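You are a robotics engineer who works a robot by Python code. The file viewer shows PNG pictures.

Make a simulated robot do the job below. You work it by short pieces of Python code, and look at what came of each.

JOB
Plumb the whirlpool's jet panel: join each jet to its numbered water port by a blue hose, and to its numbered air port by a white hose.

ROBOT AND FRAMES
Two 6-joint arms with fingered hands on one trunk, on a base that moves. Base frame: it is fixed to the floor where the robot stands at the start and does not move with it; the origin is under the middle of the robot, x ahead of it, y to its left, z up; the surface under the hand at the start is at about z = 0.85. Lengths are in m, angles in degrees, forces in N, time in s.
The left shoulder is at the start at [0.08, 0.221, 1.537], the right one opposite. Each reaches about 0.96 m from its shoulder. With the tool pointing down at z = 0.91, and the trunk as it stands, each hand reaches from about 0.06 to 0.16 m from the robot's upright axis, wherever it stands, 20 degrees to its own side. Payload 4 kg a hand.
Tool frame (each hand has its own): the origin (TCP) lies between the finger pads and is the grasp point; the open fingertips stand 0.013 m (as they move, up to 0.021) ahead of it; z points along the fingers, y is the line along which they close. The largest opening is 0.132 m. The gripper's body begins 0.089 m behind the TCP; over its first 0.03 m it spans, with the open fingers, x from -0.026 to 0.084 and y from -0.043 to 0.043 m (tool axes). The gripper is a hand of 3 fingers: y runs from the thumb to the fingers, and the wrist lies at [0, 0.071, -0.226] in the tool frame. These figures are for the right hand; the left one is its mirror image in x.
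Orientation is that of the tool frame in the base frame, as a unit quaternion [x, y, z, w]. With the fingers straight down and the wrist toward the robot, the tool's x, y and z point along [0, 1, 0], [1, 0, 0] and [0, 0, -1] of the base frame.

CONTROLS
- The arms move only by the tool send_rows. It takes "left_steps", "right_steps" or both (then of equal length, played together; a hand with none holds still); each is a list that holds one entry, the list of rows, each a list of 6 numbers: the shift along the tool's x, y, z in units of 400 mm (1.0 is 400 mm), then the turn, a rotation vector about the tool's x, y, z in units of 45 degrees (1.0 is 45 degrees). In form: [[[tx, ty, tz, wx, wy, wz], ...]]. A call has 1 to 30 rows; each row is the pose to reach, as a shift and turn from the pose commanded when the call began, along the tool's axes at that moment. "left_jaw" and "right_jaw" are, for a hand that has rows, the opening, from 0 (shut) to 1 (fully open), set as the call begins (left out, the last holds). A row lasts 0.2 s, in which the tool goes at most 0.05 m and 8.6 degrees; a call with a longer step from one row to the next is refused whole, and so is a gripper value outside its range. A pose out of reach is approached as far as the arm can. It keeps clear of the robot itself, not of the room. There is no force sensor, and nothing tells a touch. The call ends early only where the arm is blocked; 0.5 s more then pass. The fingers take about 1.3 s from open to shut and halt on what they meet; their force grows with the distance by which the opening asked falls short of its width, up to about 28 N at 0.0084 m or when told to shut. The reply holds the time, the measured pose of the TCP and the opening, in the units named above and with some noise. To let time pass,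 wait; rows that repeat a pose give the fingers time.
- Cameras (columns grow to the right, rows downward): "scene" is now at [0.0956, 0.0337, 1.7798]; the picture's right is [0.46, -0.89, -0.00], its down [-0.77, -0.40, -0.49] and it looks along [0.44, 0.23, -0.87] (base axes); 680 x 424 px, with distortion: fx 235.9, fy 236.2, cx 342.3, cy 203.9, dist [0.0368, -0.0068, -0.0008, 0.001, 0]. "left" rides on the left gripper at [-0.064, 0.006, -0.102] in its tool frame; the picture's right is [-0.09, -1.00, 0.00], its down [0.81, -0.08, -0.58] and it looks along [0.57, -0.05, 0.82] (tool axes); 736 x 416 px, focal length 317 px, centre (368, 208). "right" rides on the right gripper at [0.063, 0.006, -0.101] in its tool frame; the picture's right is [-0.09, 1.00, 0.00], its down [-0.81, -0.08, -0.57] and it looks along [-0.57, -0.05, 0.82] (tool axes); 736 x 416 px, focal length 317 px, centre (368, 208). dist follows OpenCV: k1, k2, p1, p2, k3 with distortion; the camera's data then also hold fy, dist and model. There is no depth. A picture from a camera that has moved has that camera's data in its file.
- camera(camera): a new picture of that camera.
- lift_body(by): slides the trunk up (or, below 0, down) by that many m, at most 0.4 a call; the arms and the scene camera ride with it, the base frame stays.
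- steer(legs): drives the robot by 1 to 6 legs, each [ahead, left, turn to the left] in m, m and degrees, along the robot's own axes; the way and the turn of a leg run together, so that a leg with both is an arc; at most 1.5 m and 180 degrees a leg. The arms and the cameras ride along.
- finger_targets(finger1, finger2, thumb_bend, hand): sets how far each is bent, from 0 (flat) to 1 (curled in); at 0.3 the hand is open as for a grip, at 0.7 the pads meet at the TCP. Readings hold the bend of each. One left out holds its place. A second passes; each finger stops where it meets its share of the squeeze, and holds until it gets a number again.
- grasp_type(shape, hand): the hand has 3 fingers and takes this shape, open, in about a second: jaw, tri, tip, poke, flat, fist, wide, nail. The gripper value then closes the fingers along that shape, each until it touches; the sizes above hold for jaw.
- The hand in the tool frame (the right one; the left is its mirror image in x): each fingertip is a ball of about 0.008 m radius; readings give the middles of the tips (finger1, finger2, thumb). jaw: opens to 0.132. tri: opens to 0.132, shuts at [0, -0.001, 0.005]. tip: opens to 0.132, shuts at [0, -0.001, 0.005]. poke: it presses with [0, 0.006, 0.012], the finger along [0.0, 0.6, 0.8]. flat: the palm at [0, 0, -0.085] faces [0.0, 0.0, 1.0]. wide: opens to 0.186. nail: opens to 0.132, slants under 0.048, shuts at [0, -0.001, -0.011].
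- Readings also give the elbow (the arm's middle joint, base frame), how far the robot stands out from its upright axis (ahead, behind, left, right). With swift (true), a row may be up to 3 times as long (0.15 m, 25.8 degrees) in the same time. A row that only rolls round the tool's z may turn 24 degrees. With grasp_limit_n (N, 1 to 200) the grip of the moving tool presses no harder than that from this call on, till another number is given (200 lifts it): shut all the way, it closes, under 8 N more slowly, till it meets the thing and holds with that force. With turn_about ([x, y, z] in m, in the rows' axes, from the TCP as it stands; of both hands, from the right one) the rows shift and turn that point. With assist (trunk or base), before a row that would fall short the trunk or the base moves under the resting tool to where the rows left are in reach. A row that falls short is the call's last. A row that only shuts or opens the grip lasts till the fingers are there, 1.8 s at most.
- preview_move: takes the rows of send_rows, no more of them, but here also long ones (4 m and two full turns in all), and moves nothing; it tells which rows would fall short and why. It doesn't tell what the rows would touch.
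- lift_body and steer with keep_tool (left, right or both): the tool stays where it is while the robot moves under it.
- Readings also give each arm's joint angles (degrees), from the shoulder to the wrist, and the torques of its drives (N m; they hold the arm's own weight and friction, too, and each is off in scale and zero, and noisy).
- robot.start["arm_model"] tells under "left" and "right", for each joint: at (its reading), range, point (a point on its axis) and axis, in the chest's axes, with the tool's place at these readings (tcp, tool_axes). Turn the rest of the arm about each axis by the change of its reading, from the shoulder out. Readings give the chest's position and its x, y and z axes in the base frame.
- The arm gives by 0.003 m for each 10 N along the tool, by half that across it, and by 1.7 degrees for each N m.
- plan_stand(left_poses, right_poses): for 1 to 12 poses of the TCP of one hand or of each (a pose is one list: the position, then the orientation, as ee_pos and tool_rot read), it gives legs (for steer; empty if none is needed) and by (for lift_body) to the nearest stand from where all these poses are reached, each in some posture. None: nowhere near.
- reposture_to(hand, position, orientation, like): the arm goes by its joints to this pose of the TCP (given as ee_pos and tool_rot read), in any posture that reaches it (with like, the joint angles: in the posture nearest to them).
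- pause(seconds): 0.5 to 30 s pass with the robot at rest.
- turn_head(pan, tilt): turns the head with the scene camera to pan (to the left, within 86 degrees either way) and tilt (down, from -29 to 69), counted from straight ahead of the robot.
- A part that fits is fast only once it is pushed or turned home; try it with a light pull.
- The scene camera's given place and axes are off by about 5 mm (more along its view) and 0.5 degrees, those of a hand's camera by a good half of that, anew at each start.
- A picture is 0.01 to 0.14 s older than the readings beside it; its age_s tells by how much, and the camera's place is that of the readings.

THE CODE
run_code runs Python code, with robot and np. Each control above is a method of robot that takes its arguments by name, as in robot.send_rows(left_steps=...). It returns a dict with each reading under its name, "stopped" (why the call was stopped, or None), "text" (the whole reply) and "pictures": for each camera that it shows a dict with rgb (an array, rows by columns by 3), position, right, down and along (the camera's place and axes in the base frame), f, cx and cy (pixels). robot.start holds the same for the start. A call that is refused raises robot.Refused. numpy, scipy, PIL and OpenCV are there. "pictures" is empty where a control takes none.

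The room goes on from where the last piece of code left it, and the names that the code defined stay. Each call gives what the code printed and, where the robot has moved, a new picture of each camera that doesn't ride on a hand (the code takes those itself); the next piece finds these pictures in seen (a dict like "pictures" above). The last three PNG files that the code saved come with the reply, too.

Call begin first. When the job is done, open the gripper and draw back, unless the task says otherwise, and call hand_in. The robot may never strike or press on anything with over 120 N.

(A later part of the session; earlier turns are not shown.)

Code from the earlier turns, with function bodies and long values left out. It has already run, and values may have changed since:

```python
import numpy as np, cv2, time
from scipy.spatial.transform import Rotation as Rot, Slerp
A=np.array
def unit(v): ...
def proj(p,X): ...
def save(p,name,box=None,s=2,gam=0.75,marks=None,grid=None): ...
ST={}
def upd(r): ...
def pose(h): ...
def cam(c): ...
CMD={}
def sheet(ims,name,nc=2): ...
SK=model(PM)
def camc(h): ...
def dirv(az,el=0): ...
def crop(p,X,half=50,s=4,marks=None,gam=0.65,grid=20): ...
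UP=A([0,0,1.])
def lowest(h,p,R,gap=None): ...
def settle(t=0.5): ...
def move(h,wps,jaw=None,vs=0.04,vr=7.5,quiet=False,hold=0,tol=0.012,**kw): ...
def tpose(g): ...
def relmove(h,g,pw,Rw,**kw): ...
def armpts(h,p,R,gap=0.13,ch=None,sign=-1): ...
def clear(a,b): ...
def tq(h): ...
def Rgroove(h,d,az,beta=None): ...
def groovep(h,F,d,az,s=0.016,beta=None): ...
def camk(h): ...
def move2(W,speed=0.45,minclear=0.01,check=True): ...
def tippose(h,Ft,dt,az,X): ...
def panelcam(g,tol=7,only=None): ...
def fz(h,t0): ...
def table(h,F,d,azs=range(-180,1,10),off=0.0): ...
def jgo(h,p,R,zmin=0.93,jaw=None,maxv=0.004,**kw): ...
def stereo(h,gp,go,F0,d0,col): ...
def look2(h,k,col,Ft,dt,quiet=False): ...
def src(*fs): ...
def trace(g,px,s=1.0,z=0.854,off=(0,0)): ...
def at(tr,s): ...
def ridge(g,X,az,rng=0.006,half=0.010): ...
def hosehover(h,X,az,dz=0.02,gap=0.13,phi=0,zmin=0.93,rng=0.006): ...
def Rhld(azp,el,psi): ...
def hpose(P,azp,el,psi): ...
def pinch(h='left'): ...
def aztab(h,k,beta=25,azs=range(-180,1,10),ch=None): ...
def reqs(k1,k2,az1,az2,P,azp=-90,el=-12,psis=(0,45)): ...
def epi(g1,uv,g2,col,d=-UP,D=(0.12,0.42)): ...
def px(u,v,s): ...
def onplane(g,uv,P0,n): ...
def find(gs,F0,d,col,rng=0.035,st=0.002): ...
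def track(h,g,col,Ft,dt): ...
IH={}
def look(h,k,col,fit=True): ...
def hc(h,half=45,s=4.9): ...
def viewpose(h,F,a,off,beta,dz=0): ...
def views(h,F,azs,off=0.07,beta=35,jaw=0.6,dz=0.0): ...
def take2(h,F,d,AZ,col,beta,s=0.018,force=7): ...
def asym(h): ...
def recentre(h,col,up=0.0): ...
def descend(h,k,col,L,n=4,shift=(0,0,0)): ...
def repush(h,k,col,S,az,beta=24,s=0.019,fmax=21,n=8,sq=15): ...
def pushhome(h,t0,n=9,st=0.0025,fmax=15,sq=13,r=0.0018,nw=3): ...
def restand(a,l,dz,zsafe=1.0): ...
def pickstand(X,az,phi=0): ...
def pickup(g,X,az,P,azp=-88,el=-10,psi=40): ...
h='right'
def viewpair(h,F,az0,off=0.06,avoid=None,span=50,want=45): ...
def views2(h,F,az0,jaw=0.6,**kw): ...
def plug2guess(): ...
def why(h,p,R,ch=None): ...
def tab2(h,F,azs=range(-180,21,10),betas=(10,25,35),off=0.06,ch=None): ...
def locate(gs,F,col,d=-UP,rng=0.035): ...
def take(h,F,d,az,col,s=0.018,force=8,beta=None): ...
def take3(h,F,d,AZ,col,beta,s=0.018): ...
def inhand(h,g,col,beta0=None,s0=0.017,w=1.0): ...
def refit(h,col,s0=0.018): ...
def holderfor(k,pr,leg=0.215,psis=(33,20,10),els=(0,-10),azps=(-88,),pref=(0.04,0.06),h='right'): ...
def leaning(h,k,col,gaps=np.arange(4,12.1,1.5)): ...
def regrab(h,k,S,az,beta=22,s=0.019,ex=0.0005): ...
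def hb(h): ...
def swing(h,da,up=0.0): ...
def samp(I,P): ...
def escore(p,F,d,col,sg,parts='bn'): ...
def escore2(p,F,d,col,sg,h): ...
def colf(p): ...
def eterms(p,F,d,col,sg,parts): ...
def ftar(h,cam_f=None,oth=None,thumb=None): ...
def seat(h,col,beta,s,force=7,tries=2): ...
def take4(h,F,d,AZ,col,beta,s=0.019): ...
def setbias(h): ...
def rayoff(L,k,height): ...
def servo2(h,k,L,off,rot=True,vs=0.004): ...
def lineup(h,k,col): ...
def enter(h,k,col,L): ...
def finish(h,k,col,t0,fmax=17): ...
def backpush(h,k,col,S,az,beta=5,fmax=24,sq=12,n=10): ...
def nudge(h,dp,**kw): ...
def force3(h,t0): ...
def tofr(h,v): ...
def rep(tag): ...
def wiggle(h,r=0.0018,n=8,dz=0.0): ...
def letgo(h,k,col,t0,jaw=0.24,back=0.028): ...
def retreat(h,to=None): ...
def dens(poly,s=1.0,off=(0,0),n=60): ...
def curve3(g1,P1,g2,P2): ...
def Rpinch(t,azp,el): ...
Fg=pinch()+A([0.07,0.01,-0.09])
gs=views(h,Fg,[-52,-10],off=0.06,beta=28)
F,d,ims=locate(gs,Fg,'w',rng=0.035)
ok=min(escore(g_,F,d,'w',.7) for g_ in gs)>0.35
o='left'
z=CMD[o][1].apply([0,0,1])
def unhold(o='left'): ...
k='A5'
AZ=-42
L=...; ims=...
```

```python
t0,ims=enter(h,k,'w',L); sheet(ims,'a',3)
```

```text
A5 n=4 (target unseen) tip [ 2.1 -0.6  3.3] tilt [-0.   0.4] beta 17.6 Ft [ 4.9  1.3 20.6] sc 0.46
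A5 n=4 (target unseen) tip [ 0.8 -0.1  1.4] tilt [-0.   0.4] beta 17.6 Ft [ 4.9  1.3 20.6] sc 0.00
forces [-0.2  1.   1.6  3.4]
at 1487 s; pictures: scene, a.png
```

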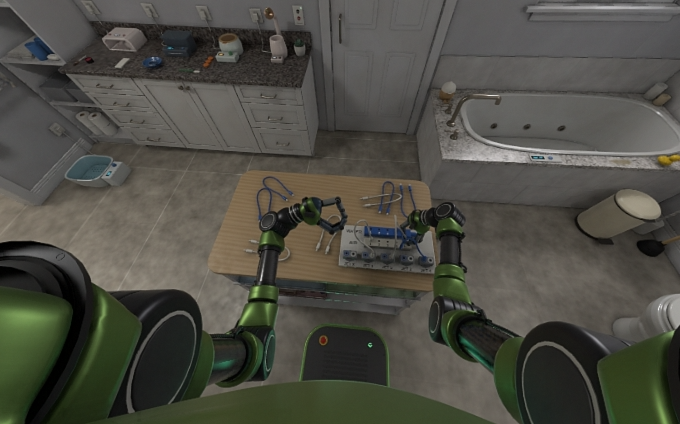

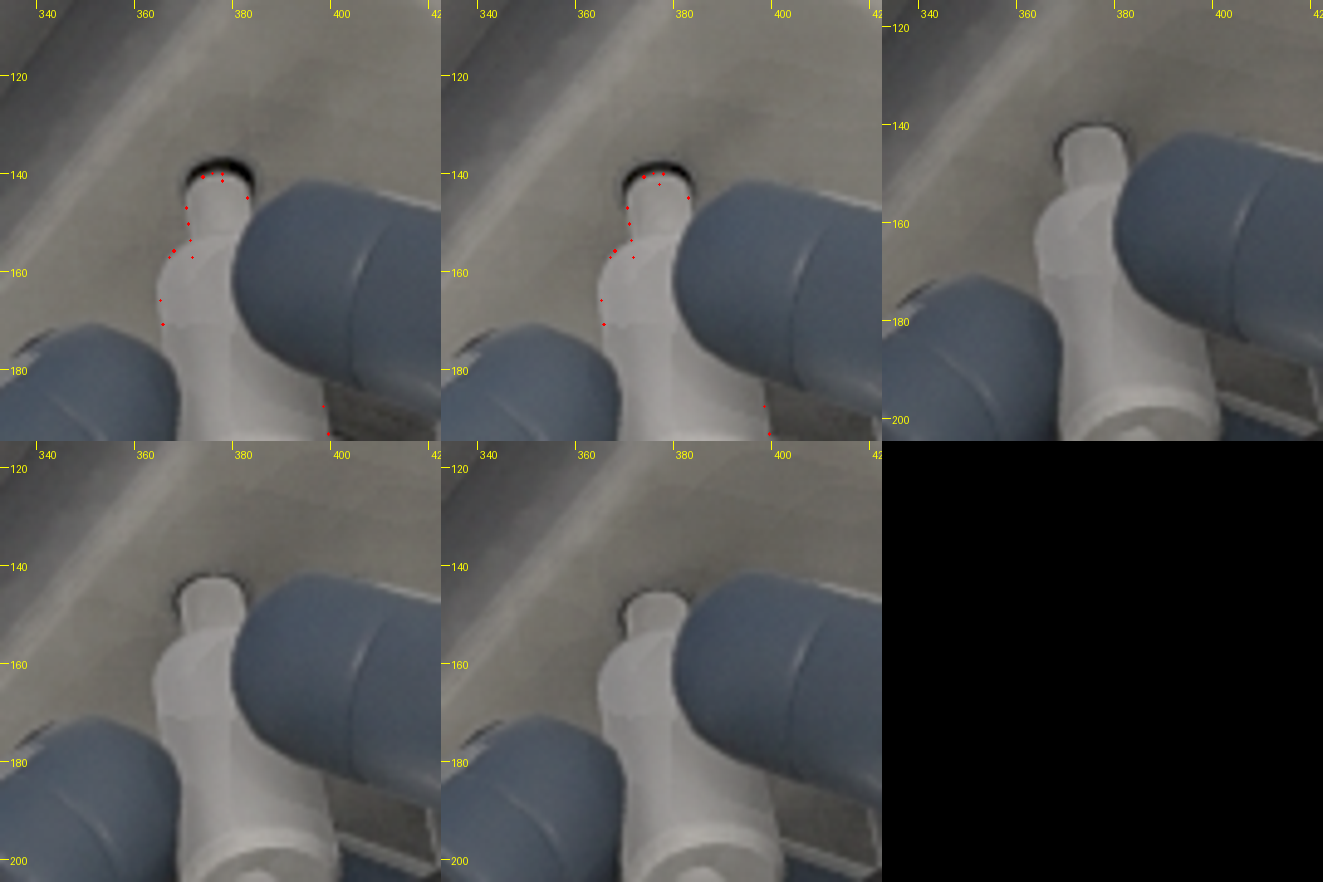

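```python
def press(h,k,t0,n=11,fmax=19,r=0.0015,zmin=0.0165):
    log=[]; ims=[]
    for i in range(n):
        nudge(h,[0,0,-0.0025],vs=0.002,quiet=True); settle(); F3=force3(h,t0); f=fz(h,t0); lat=F3*[1,1,0]; m=np.linalg.norm(lat)
        log.append('%.0f(%.0f,%.0f)'%(f,*tofr(h,F3)[:2]))
        if m>1.5: nudge(h,lat/m*min(0.0012,0.0004*m),vs=0.002,quiet=True)
        if f>10.5:
            wiggle(h,r); f=fz(h,t0); log.append('w%.0f'%f); ims.append(hc(h,45,3.67))
        z=pose(h)[0][2]-SK[k][2]; log.append('z%.0f'%(z*1000))
        if f>fmax or z<zmin: break
    print(' '.join(log),ST[h+'_fingertips']); return ims
def backpush(h,k,col,S,az,beta=5):
    F=SK[k]+UP*S['gap']/1000; pw,Rw=groovep(h,F,-UP,az,s=0.0345,beta=beta)
    tp,tR=tpose(S['gp']); p0,R0=CMD[h]; move2({h:(p0+R0.apply(tR.inv().apply(pw-tp)),R0*(tR.inv()*Rw))},speed=0.25); settle()
    gp,o,e=panelcam(camc(h))
    if len(o)>=2: relmove(h,gp,pw,Rw,vs=0.003,vr=2,quiet=True); settle()
    ims=[hc(h,45,3.67)]; move(h,CMD[h],quiet=True,grasp_limit_n=12); ftar(h,0.715,0.715); ftar(h,thumb=0.78); settle(); t0=tq(h); ims.append(hc(h,45,3.67))
    ims+=press(h,k,t0,n=12,zmin=0.024)[-4:]; S,i2=letgo(h,k,col,t0,back=0.012); return S,ims+i2
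def finish(h,k,col,t0,az,sq=15):
    nudge(h,[0,0,-0.0025],vs=0.002,quiet=True); move(h,CMD[h],jaw=0,hold=4,grasp_limit_n=sq,quiet=True); settle()
    ims=press(h,k,t0)[-2:]; S,i2=letgo(h,k,col,t0,back=0.015); ims+=i2
    sheet([i.resize((330,330)) for i in ims],'a',4); return S
S=finish(h,k,'w',t0,AZ)
```

```text
8(1,-3) z23 11(1,-0) w10 z21 16(1,-3) w14 z20 17(1,-0) w16 z19 19(2,-1) w17 z17 20(-0,-2) w18 z14 [[0.0127, 0.0086, 0.0039], [-0.0119, -0.0005, 0.0022], [0.0001, -0.007, 0.0]]
standing A5 n=4 gap 6.4 mm tilt [-2.9  3.3] off [-0.  0.] sc 0.46
at 1521 s; pictures: scene, a.png
```

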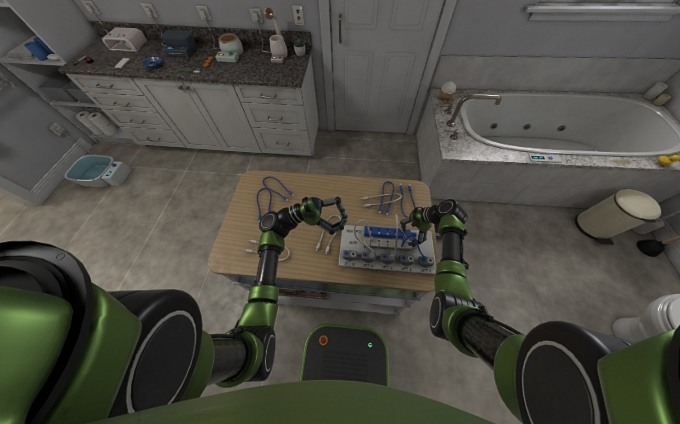

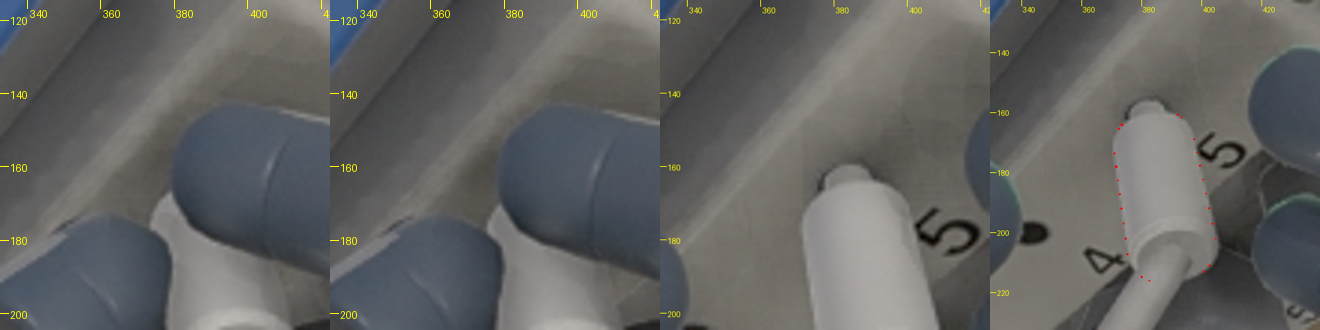

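```python
S,ims=backpush(h,k,'w',S,AZ); sheet([i.resize((330,330)) for i in ims],'a',4)
```

```text
1(1,-1) z42 5(2,-2) z42 7(2,-1) z40 10(1,-0) z39 9(2,-4) z36 10(0,-4) z34 12(2,-2) w10 z31 13(1,-3) w13 z31 17(1,-4) w14 z28 17(1,-4) w16 z28 19(1,-4) w17 z26 20(2,-2) w22 z24 [[0.012, 0.0031, 0.0031], [-0.0121, 0.0038, 0.0035], [0.001, -0.001, 0.0001]]
standing A5 n=6 gap 10.7 mm tilt [ 0.3 -1.2] off [-0.1 -0.1] sc 0.21
at 1574 s; pictures: scene, a.png
```

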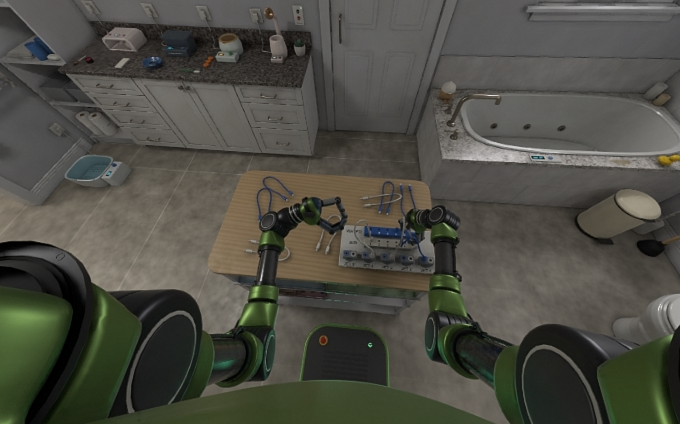

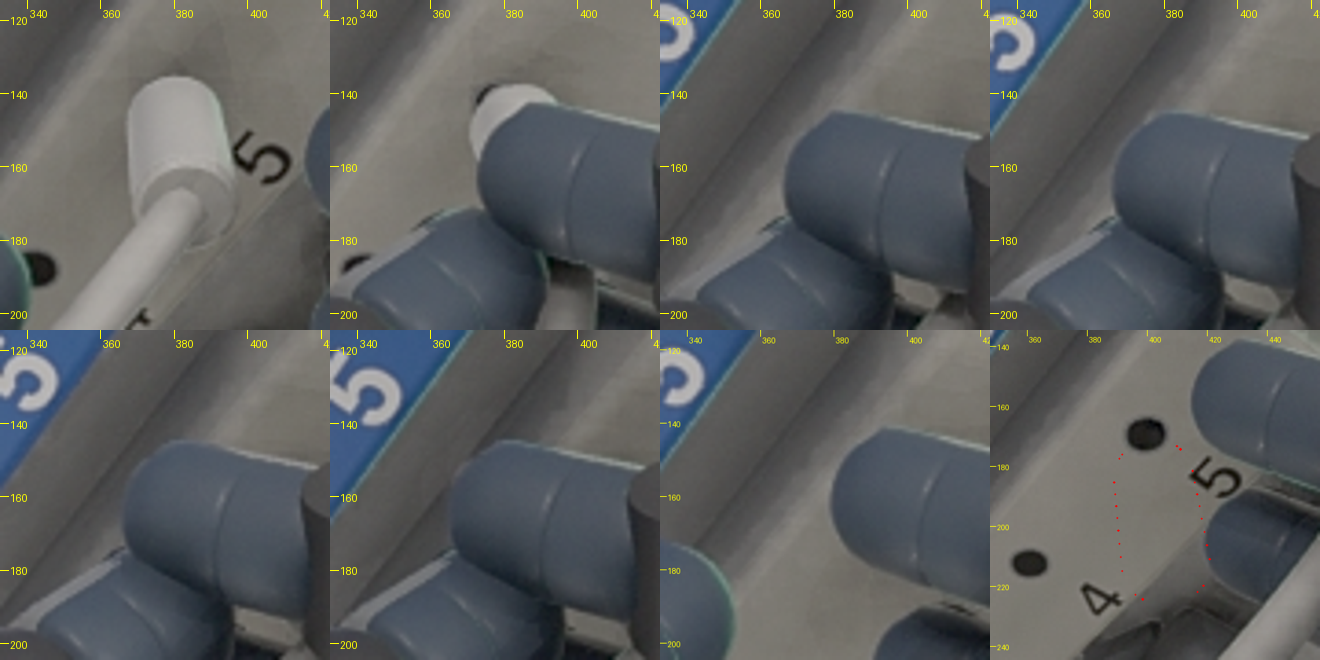

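```python
save(camc('right'),'a',s=1.7,grid=50); save(cam('scene'),'s',box=(320,190,460,280),s=8,grid=20)
```

```text
at 1574 s; pictures: a.png, s.png
```

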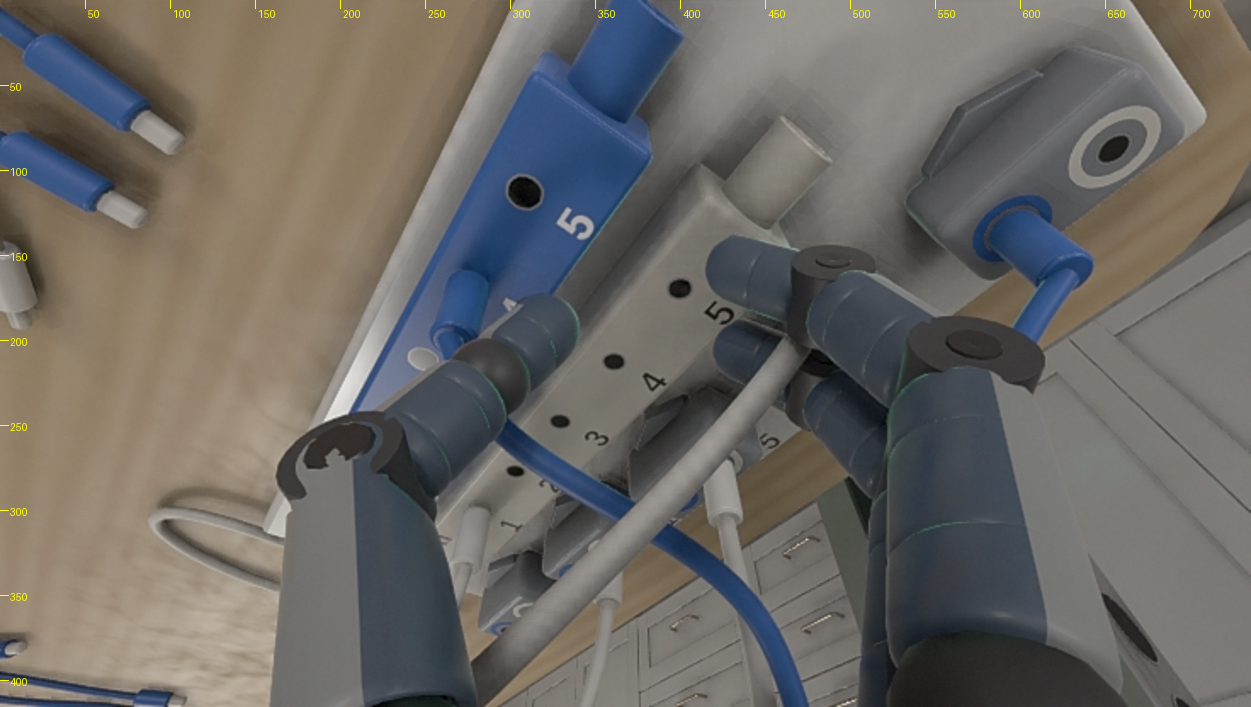

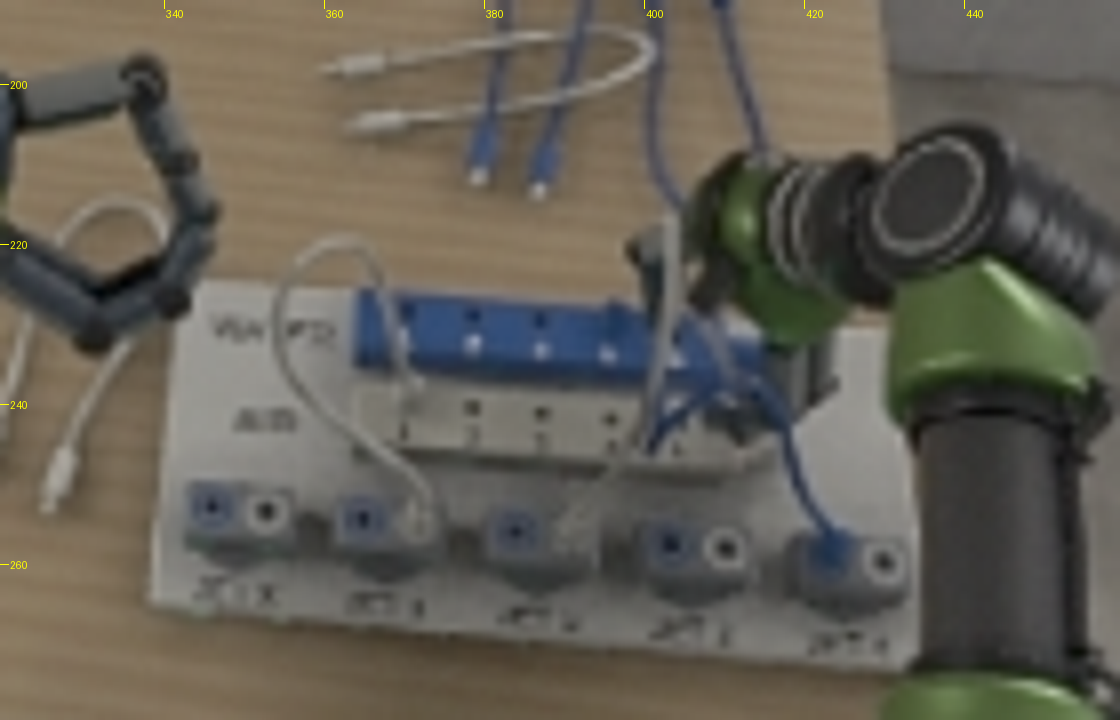

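```python
move(h,CMD[h],jaw=0,hold=8,quiet=True,grasp_limit_n=6); ims=[crop(camc(h),(420,230),130,1.7)]
p0,R0=CMD[h]
move2({h:[(p0+A([0.005,0.0,0.03]),R0)]},speed=0.15); settle(); ims.append(crop(camc(h),(420,230),130,1.7))
move2({h:[(p0+A([0.02,0.015,0.08]),R0)]},speed=0.15); settle(); ims.append(crop(camc(h),(420,230),130,1.7))
sheet(ims,'a',3); save(cam('scene'),'s',box=(320,190,460,280),s=8,grid=20)
```

```text
at 1587 s; pictures: scene, a.png, s.png
```

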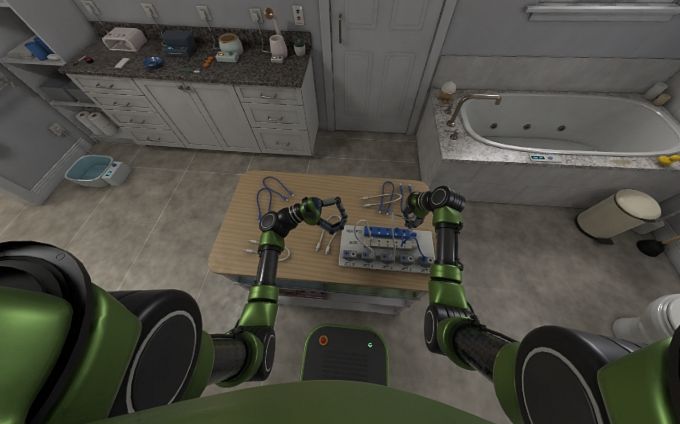

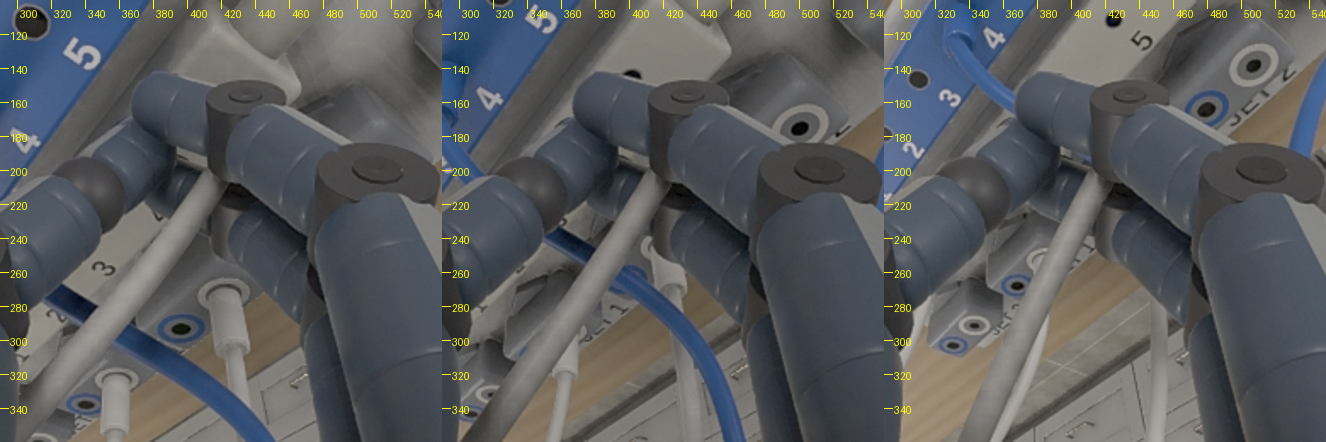

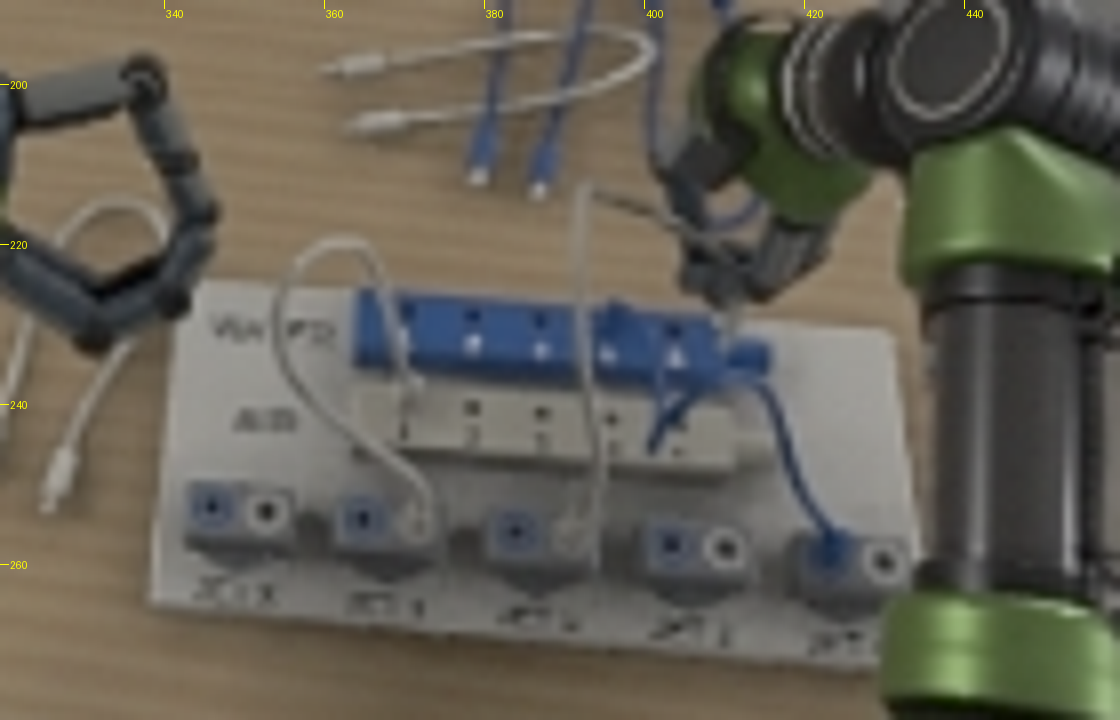

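```python
p0,R0=CMD[h]; R1=Rgroove(h,-UP,-30,20)
move2({h:[(p0+A([0.015,0.02,0.04]),R0),(A([0.555,-0.06,1.095]),R1)]},speed=0.22); settle(1.0)
move('left',CMD['left'],jaw=0.7,hold=3,quiet=True,grasp_limit_n=200)
move2({'left':hpose([0.47,0.085,1.15],-90,-22,25)},speed=0.5); settle(0.7)
gl=camk('left'); gr=camk('right'); gsn=cam('scene')
save(gl,'a',s=1.5,grid=50); save(gr,'b',s=1.5,grid=50); save(gsn,'s',box=(320,180,460,270),s=8,grid=20)
```

```text
at 1602 s; pictures: scene, a.png, b.png, s.png
```

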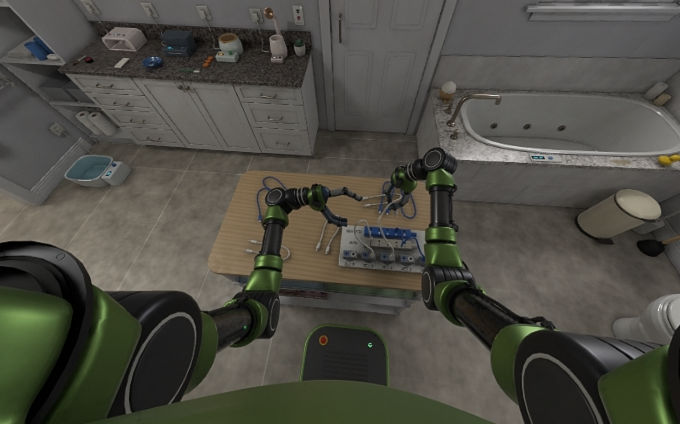

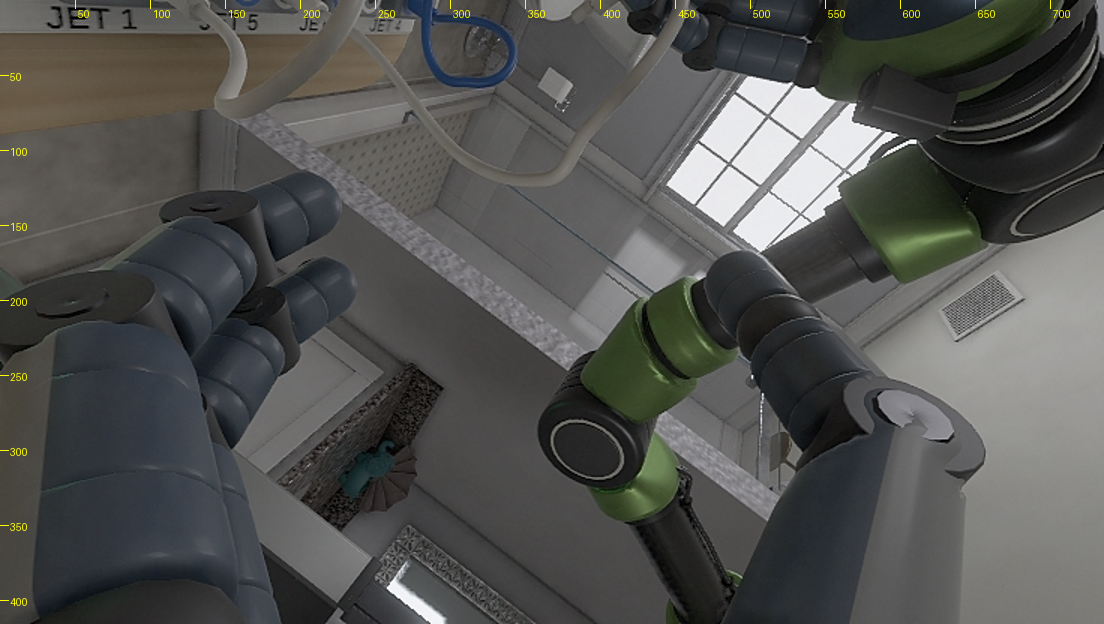

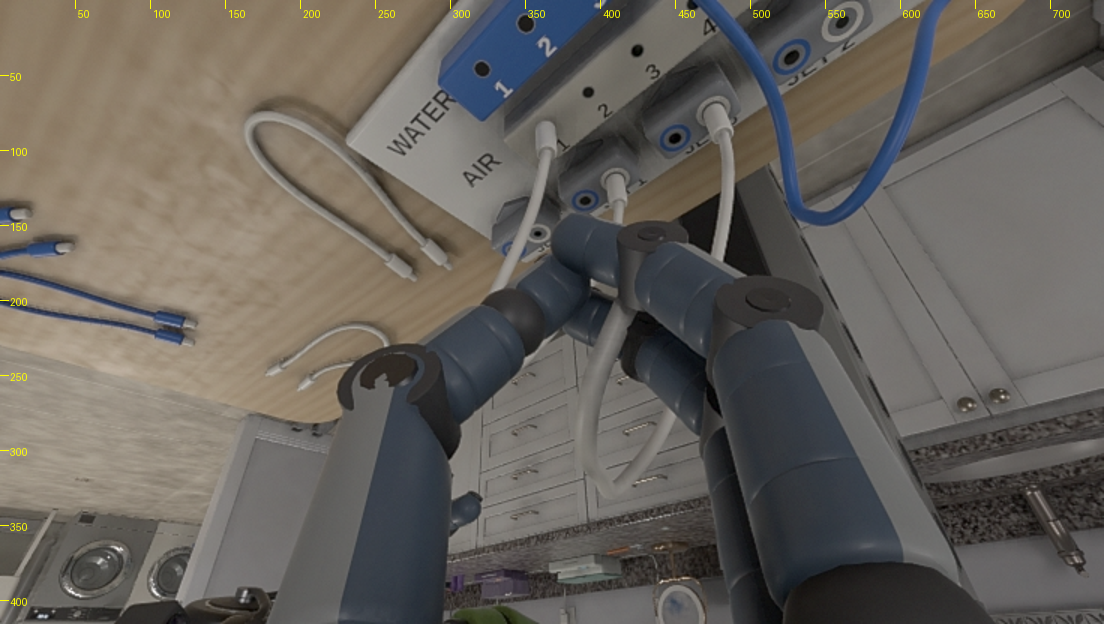

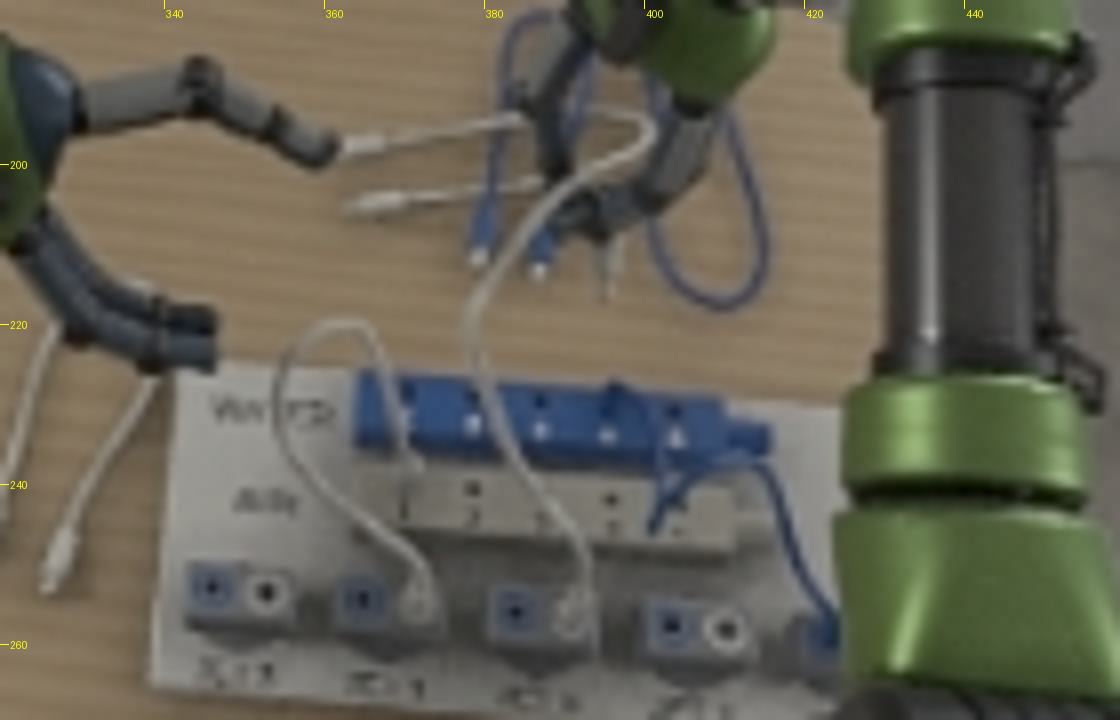

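```python
PL=dens([(680,12),(655,55),(618,97),(585,135),(565,170),(540,181)],1.5,n=12); PR=dens([(625,310),(600,362),(586,420),(588,460),(605,490)],1.5); PS=dens([(590,172),(545,210),(505,258),(475,310),(472,350),(490,410)],8,(320,180),n=120)
B=CMD[h][0]+CMD[h][1].apply([0,0.02,-0.005]); C=[]
for a,b in zip(curve3(gl,PL,gr,PR),curve3(gl,PL,gsn,PS)): print(a[0],round(a[1]*1000,1),a[2],'|',b[0],round(b[1]*1000,1),b[2],'| %.3f'%np.linalg.norm(a[0]-B)); C.append(a[0]*0.6+b[0]*0.4)
C=A(C); i=min(10,int(np.argmin(np.abs(np.linalg.norm(C-B,axis=1)-0.095)))); Xh=C[i]; th=unit(C[i-1]-C[i+1]); print(Xh,th)
for yaw in(0,12,22):
  for el in(-10,-22):
    R=Rpinch(Rot.from_euler('z',yaw,degrees=True).apply(th),-100,el); p=Xh-R.apply([0,0,-0.012])
    print(yaw,el,why('left',p,R),why('left',p-R.apply([0,0,0.05]),R),round(clear(armpts(h,*CMD[h],0.005),armpts('left',p,R,0.04)),3),R.apply([0,0,1]).round(2),round(lowest('left',p,R,0.04),3))
```

```text
[ 0.5442 -0.0585  1.1213] 0.1 28 | [ 0.5442 -0.0604  1.1209] 0.3 8 | 0.029
[ 0.5366 -0.0524  1.1225] 0.2 34 | [ 0.5366 -0.0554  1.1221] 0.1 15 | 0.036
[ 0.5291 -0.0473  1.1236] 0.3 39 | [ 0.5291 -0.0505  1.1232] 0.0 22 | 0.043
[ 0.5215 -0.0426  1.124 ] 0.3 43 | [ 0.5216 -0.0463  1.1233] 0.3 29 | 0.050
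[ 0.5141 -0.0383  1.1232] 0.0 45 | [ 0.5139 -0.0421  1.1225] 0.1 37 | 0.056
[ 0.5067 -0.034   1.1225] 0.0 47 | [ 0.5061 -0.038   1.1217] 0.5 45 | 0.064
[ 0.4992 -0.0299  1.1219] 0.0 49 | [ 0.4987 -0.0344  1.121 ] 0.2 52 | 0.071
[ 0.4915 -0.0266  1.1212] 0.4 51 | [ 0.4906 -0.0316  1.12  ] 0.3 60 | 0.078
[ 0.4838 -0.0234  1.1209] 0.4 53 | [ 0.4828 -0.029   1.1197] 0.1 67 | 0.086
[ 0.4762 -0.0204  1.1213] 0.6 55 | [ 0.4746 -0.0265  1.1204] 0.1 74 | 0.094
[ 0.4685 -0.0173  1.1208] 0.4 57 | [ 0.4662 -0.0262  1.1189] 0.4 82 | 0.101
[ 0.4622 -0.0126  1.1165] 0.0 55 | [ 0.4573 -0.0276  1.113 ] 0.3 93 | 0.108
[ 0.4756 -0.0228  1.1209] [ 0.9571 -0.289   0.0227]
0 -10    06    ---  0.044 [-0.28 -0.94 -0.18] 1.034
0 -22    76     36  0.045 [-0.26 -0.89 -0.38] 1.075
12 -10   126     86  0.042 [-0.08 -0.98 -0.17] 1.033
12 -22   196    146  0.045 [-0.07 -0.92 -0.37] 1.075
22 -10   226    186  0.041 [ 0.09 -0.98 -0.17] 1.033
22 -22   296    256  0.046 [ 0.09 -0.92 -0.38] 1.075
at 1602 s; pictures: none, as the robot has not moved
```

```python
R=Rpinch(Rot.from_euler('z',8,degrees=True).apply(th),-100,-22); p=Xh-R.apply([0,0,-0.0112])-R.apply([0,0,0.002])
move('left',CMD['left'],jaw=0.22,hold=4,quiet=True,grasp_limit_n=200)
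move2({'left':[(p-R.apply([0,0,0.04]),R)]},speed=0.5); move2({'left':(p,R)},speed=0.15); settle(1.0)
gl=camk('left'); gr=camk('right'); mk=proj(gr,p+R.apply(A(ST['left_fingertips'])))
sheet([crop(gl,(350,190),80,3.2),crop(gr,Xh,60,4.27,mk)],'a',2); print(proj(gr,Xh))
```

```text
[402.7244 317.9417]
at 1614 s; pictures: scene, a.png
```

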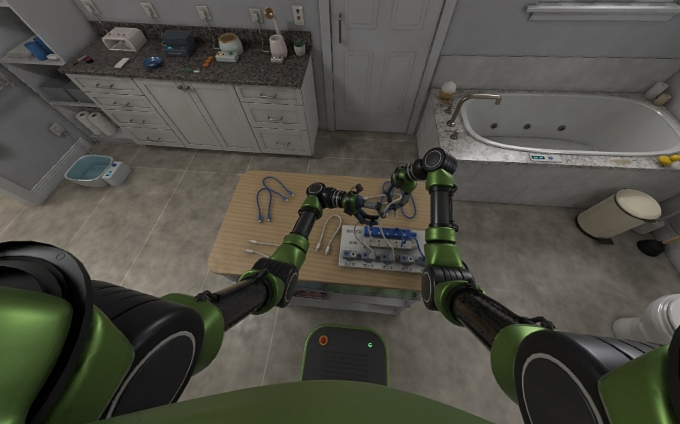

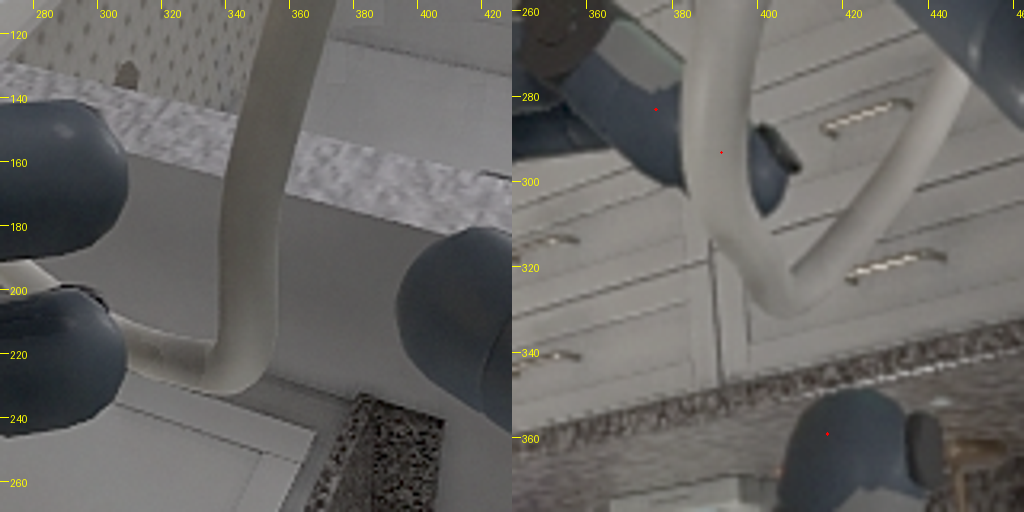

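```python
move('left',CMD['left'],jaw=0,hold=9,grasp_limit_n=8,quiet=True); settle(); print(ST['left_fingertips'])
ims=[crop(camc('left'),(350,190),80,2.75)]
ftar(h,thumb=0.55); R0=CMD[h][1]
nudge(h,R0.apply([0,0.010,-0.018]),vs=0.004,quiet=True); settle(); ims.append(crop(camc(h),(420,230),130,1.7))
nudge(h,R0.apply([0,0.008,-0.018]),vs=0.004,quiet=True); settle(); ims.append(crop(camc(h),(420,230),130,1.7))
sheet([i.resize((440,440)) for i in ims],'a',3)
```

```text
[[-0.0117, 0.0088, -0.0092], [0.0115, 0.0088, -0.009], [0.0003, -0.0103, -0.0114]]
at 1627 s; pictures: scene, a.png
```

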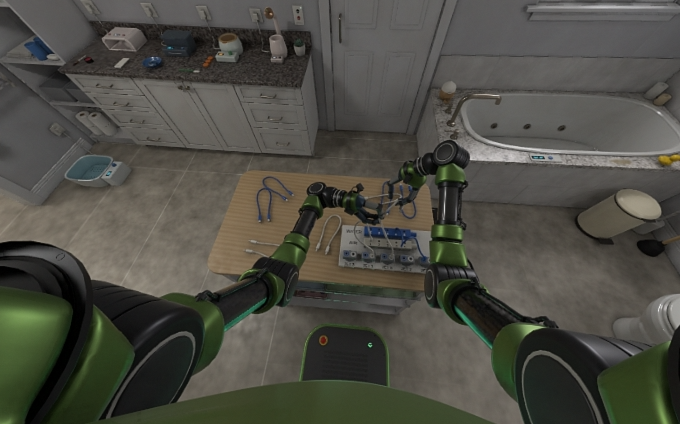

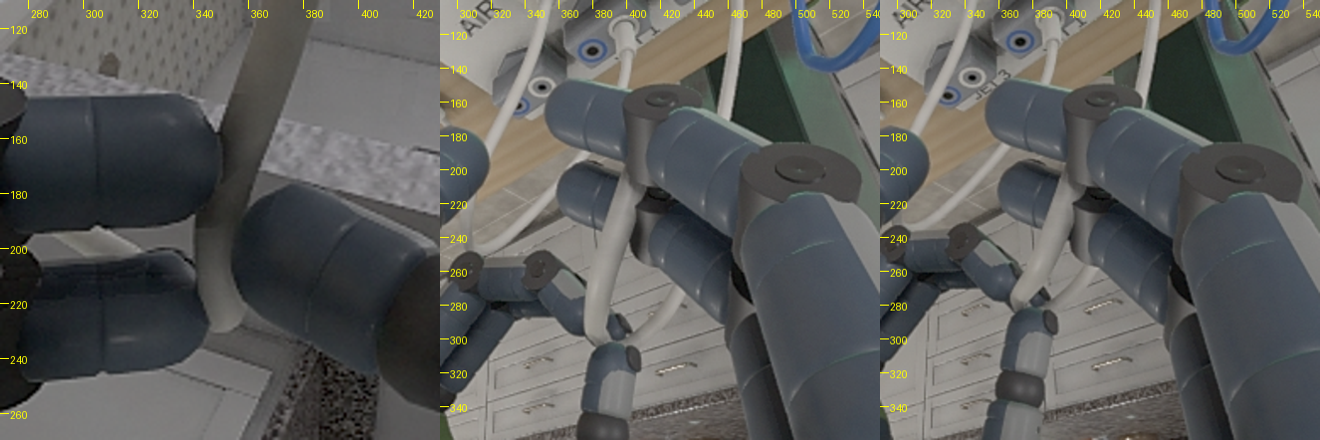

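```python
R0=CMD[h][1]; print('pinch in tool',R0.inv().apply(pinch()-CMD[h][0]))
ims=[]
for v in([-0.062,-0.028,0.035],[-0.042,-0.035,0.058],[-0.040,-0.040,0.070]):
    p=pinch()-R0.apply(v); print(why(h,p,R0),round(clear(armpts(h,p,R0,0.03),armpts('left',*CMD['left'],0.0)),3))
```

```text
pinch in tool [-0.0903 -0.0089  0.0416]
  146  0.042
  116  0.042
   96  0.049
at 1627 s; pictures: none, as the robot has not moved
```

```python
for v in([-0.062,-0.030,0.052],[-0.040,-0.040,0.068],[-0.040,-0.048,0.078]):
    move2({h:(pinch()-R0.apply(v),R0)},speed=0.15); settle(); ims.append(crop(camc(h),(370,210),130,1.7))
sheet(ims,'a',3); sheet([crop(camc('left'),(350,190),80,2.75)],'b',1)
```

```text
at 1633 s; pictures: scene, a.png, b.png
```

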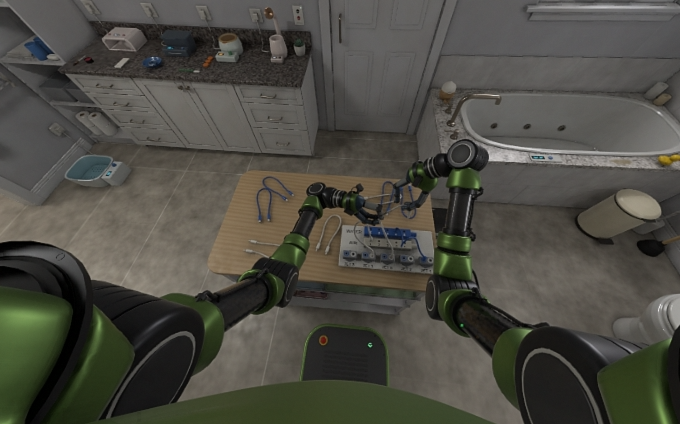

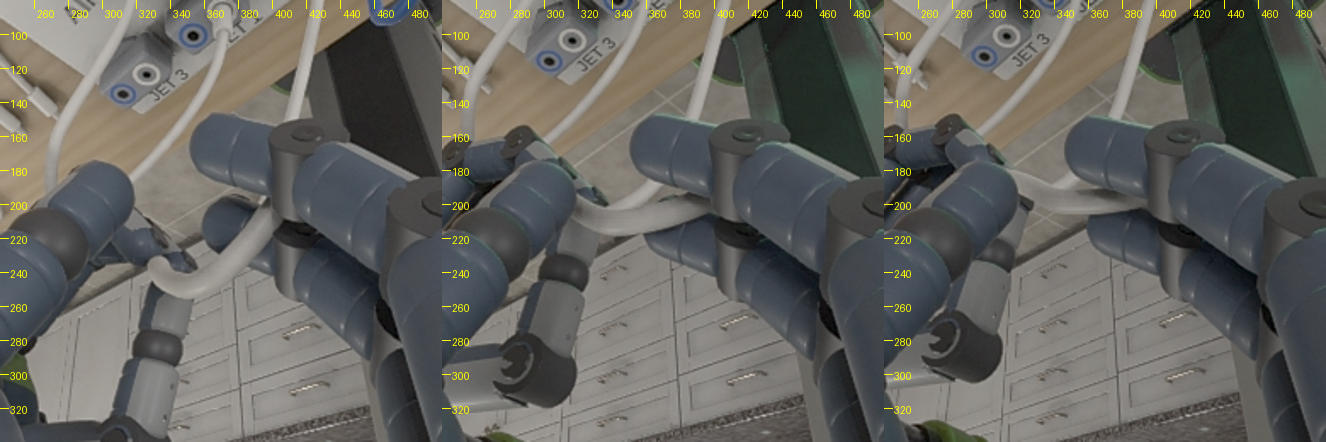

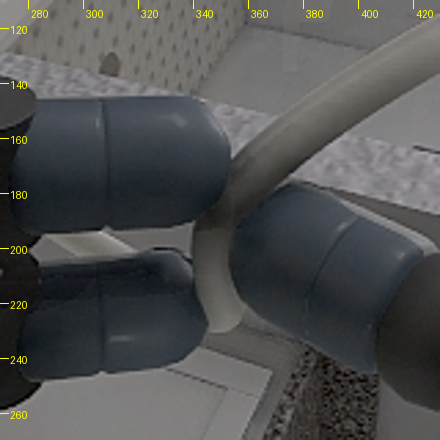

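```python
move2({h:(pinch()-R0.apply([-0.06,-0.03,0.052]),R0)},speed=0.2)
upd(robot.finger_targets(finger2=0.48,hand='right')); settle(1.0)
sheet([crop(camc(h),(400,210),150,2.0),crop(camc('left'),(368,150),150,2.0)],'a',2); print(ST['right_fingertips'])
```

```text
[[0.0119, -0.0024, 0.0024], [-0.0112, 0.0131, 0.0049], [0.0, -0.0338, 0.0038]]
at 1637 s; pictures: scene, a.png
```

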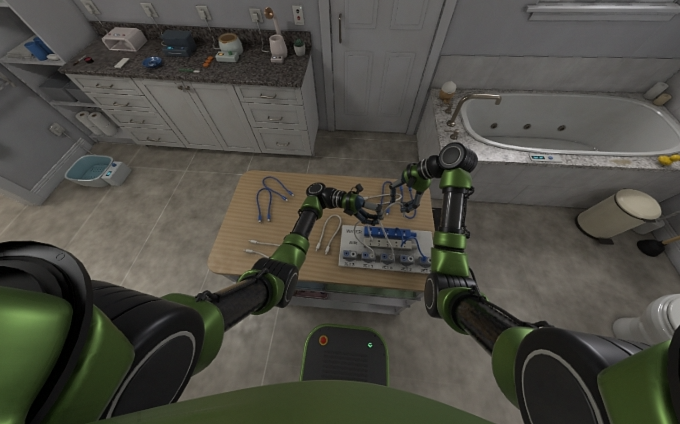

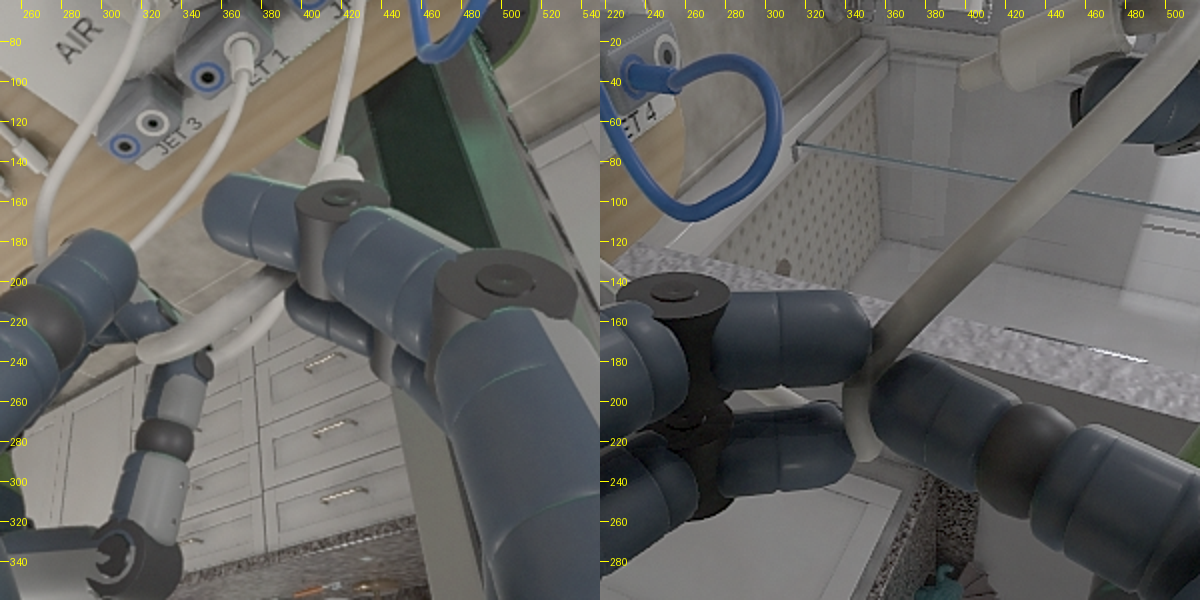

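```python
move(h,CMD[h],quiet=True,grasp_limit_n=16)
upd(robot.finger_targets(finger2=0.45,hand='right')); settle(1.5); print(ST['right_fingertips'])
sheet([crop(camc(h),(400,210),150,2.0),crop(camc('left'),(400,150),150,2.0)],'a',2)
```

```text
[[0.0119, -0.0024, 0.0024], [-0.0117, 0.0488, 0.0053], [0.0, -0.0338, 0.0038]]
at 1641 s; pictures: scene, a.png
```

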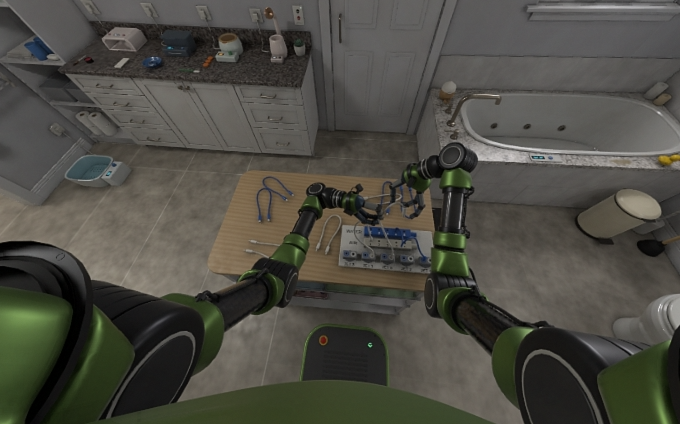

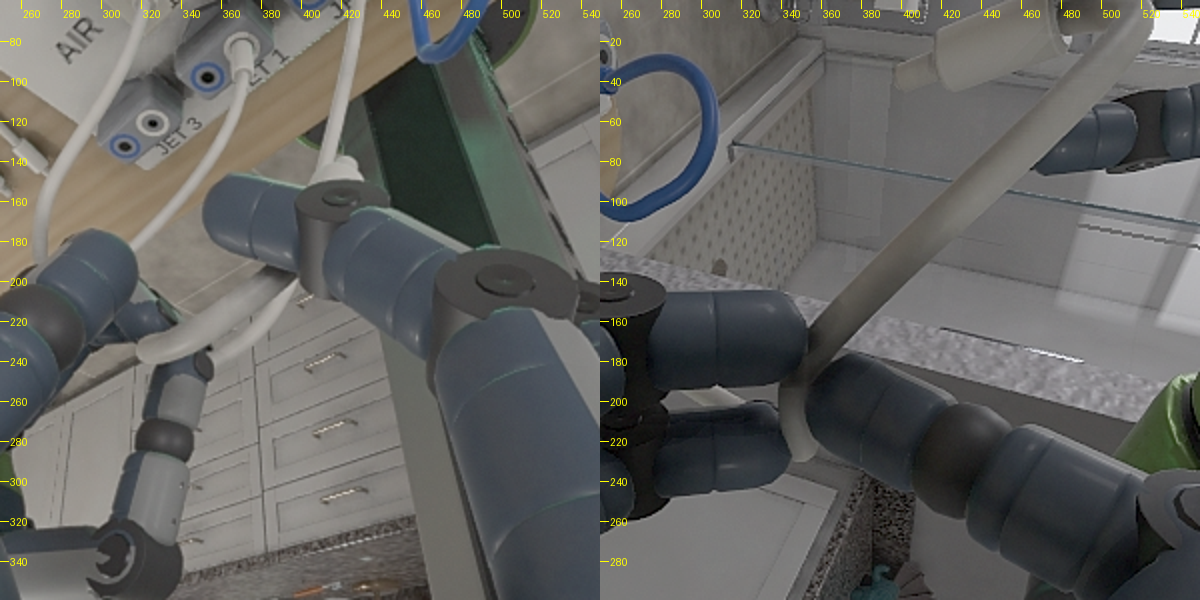

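```python
nudge(h,R0.apply([0.02,-0.005,-0.005]),vs=0.005,quiet=True); settle(); ims=[crop(camc(h),(400,210),150,2.0)]
nudge(h,R0.apply([0.025,0,-0.01]),vs=0.006,quiet=True); settle(); ims.append(crop(camc(h),(400,210),150,2.0)); sheet(ims,'a',2)
```

```text
at 1645 s; pictures: scene, a.png
```

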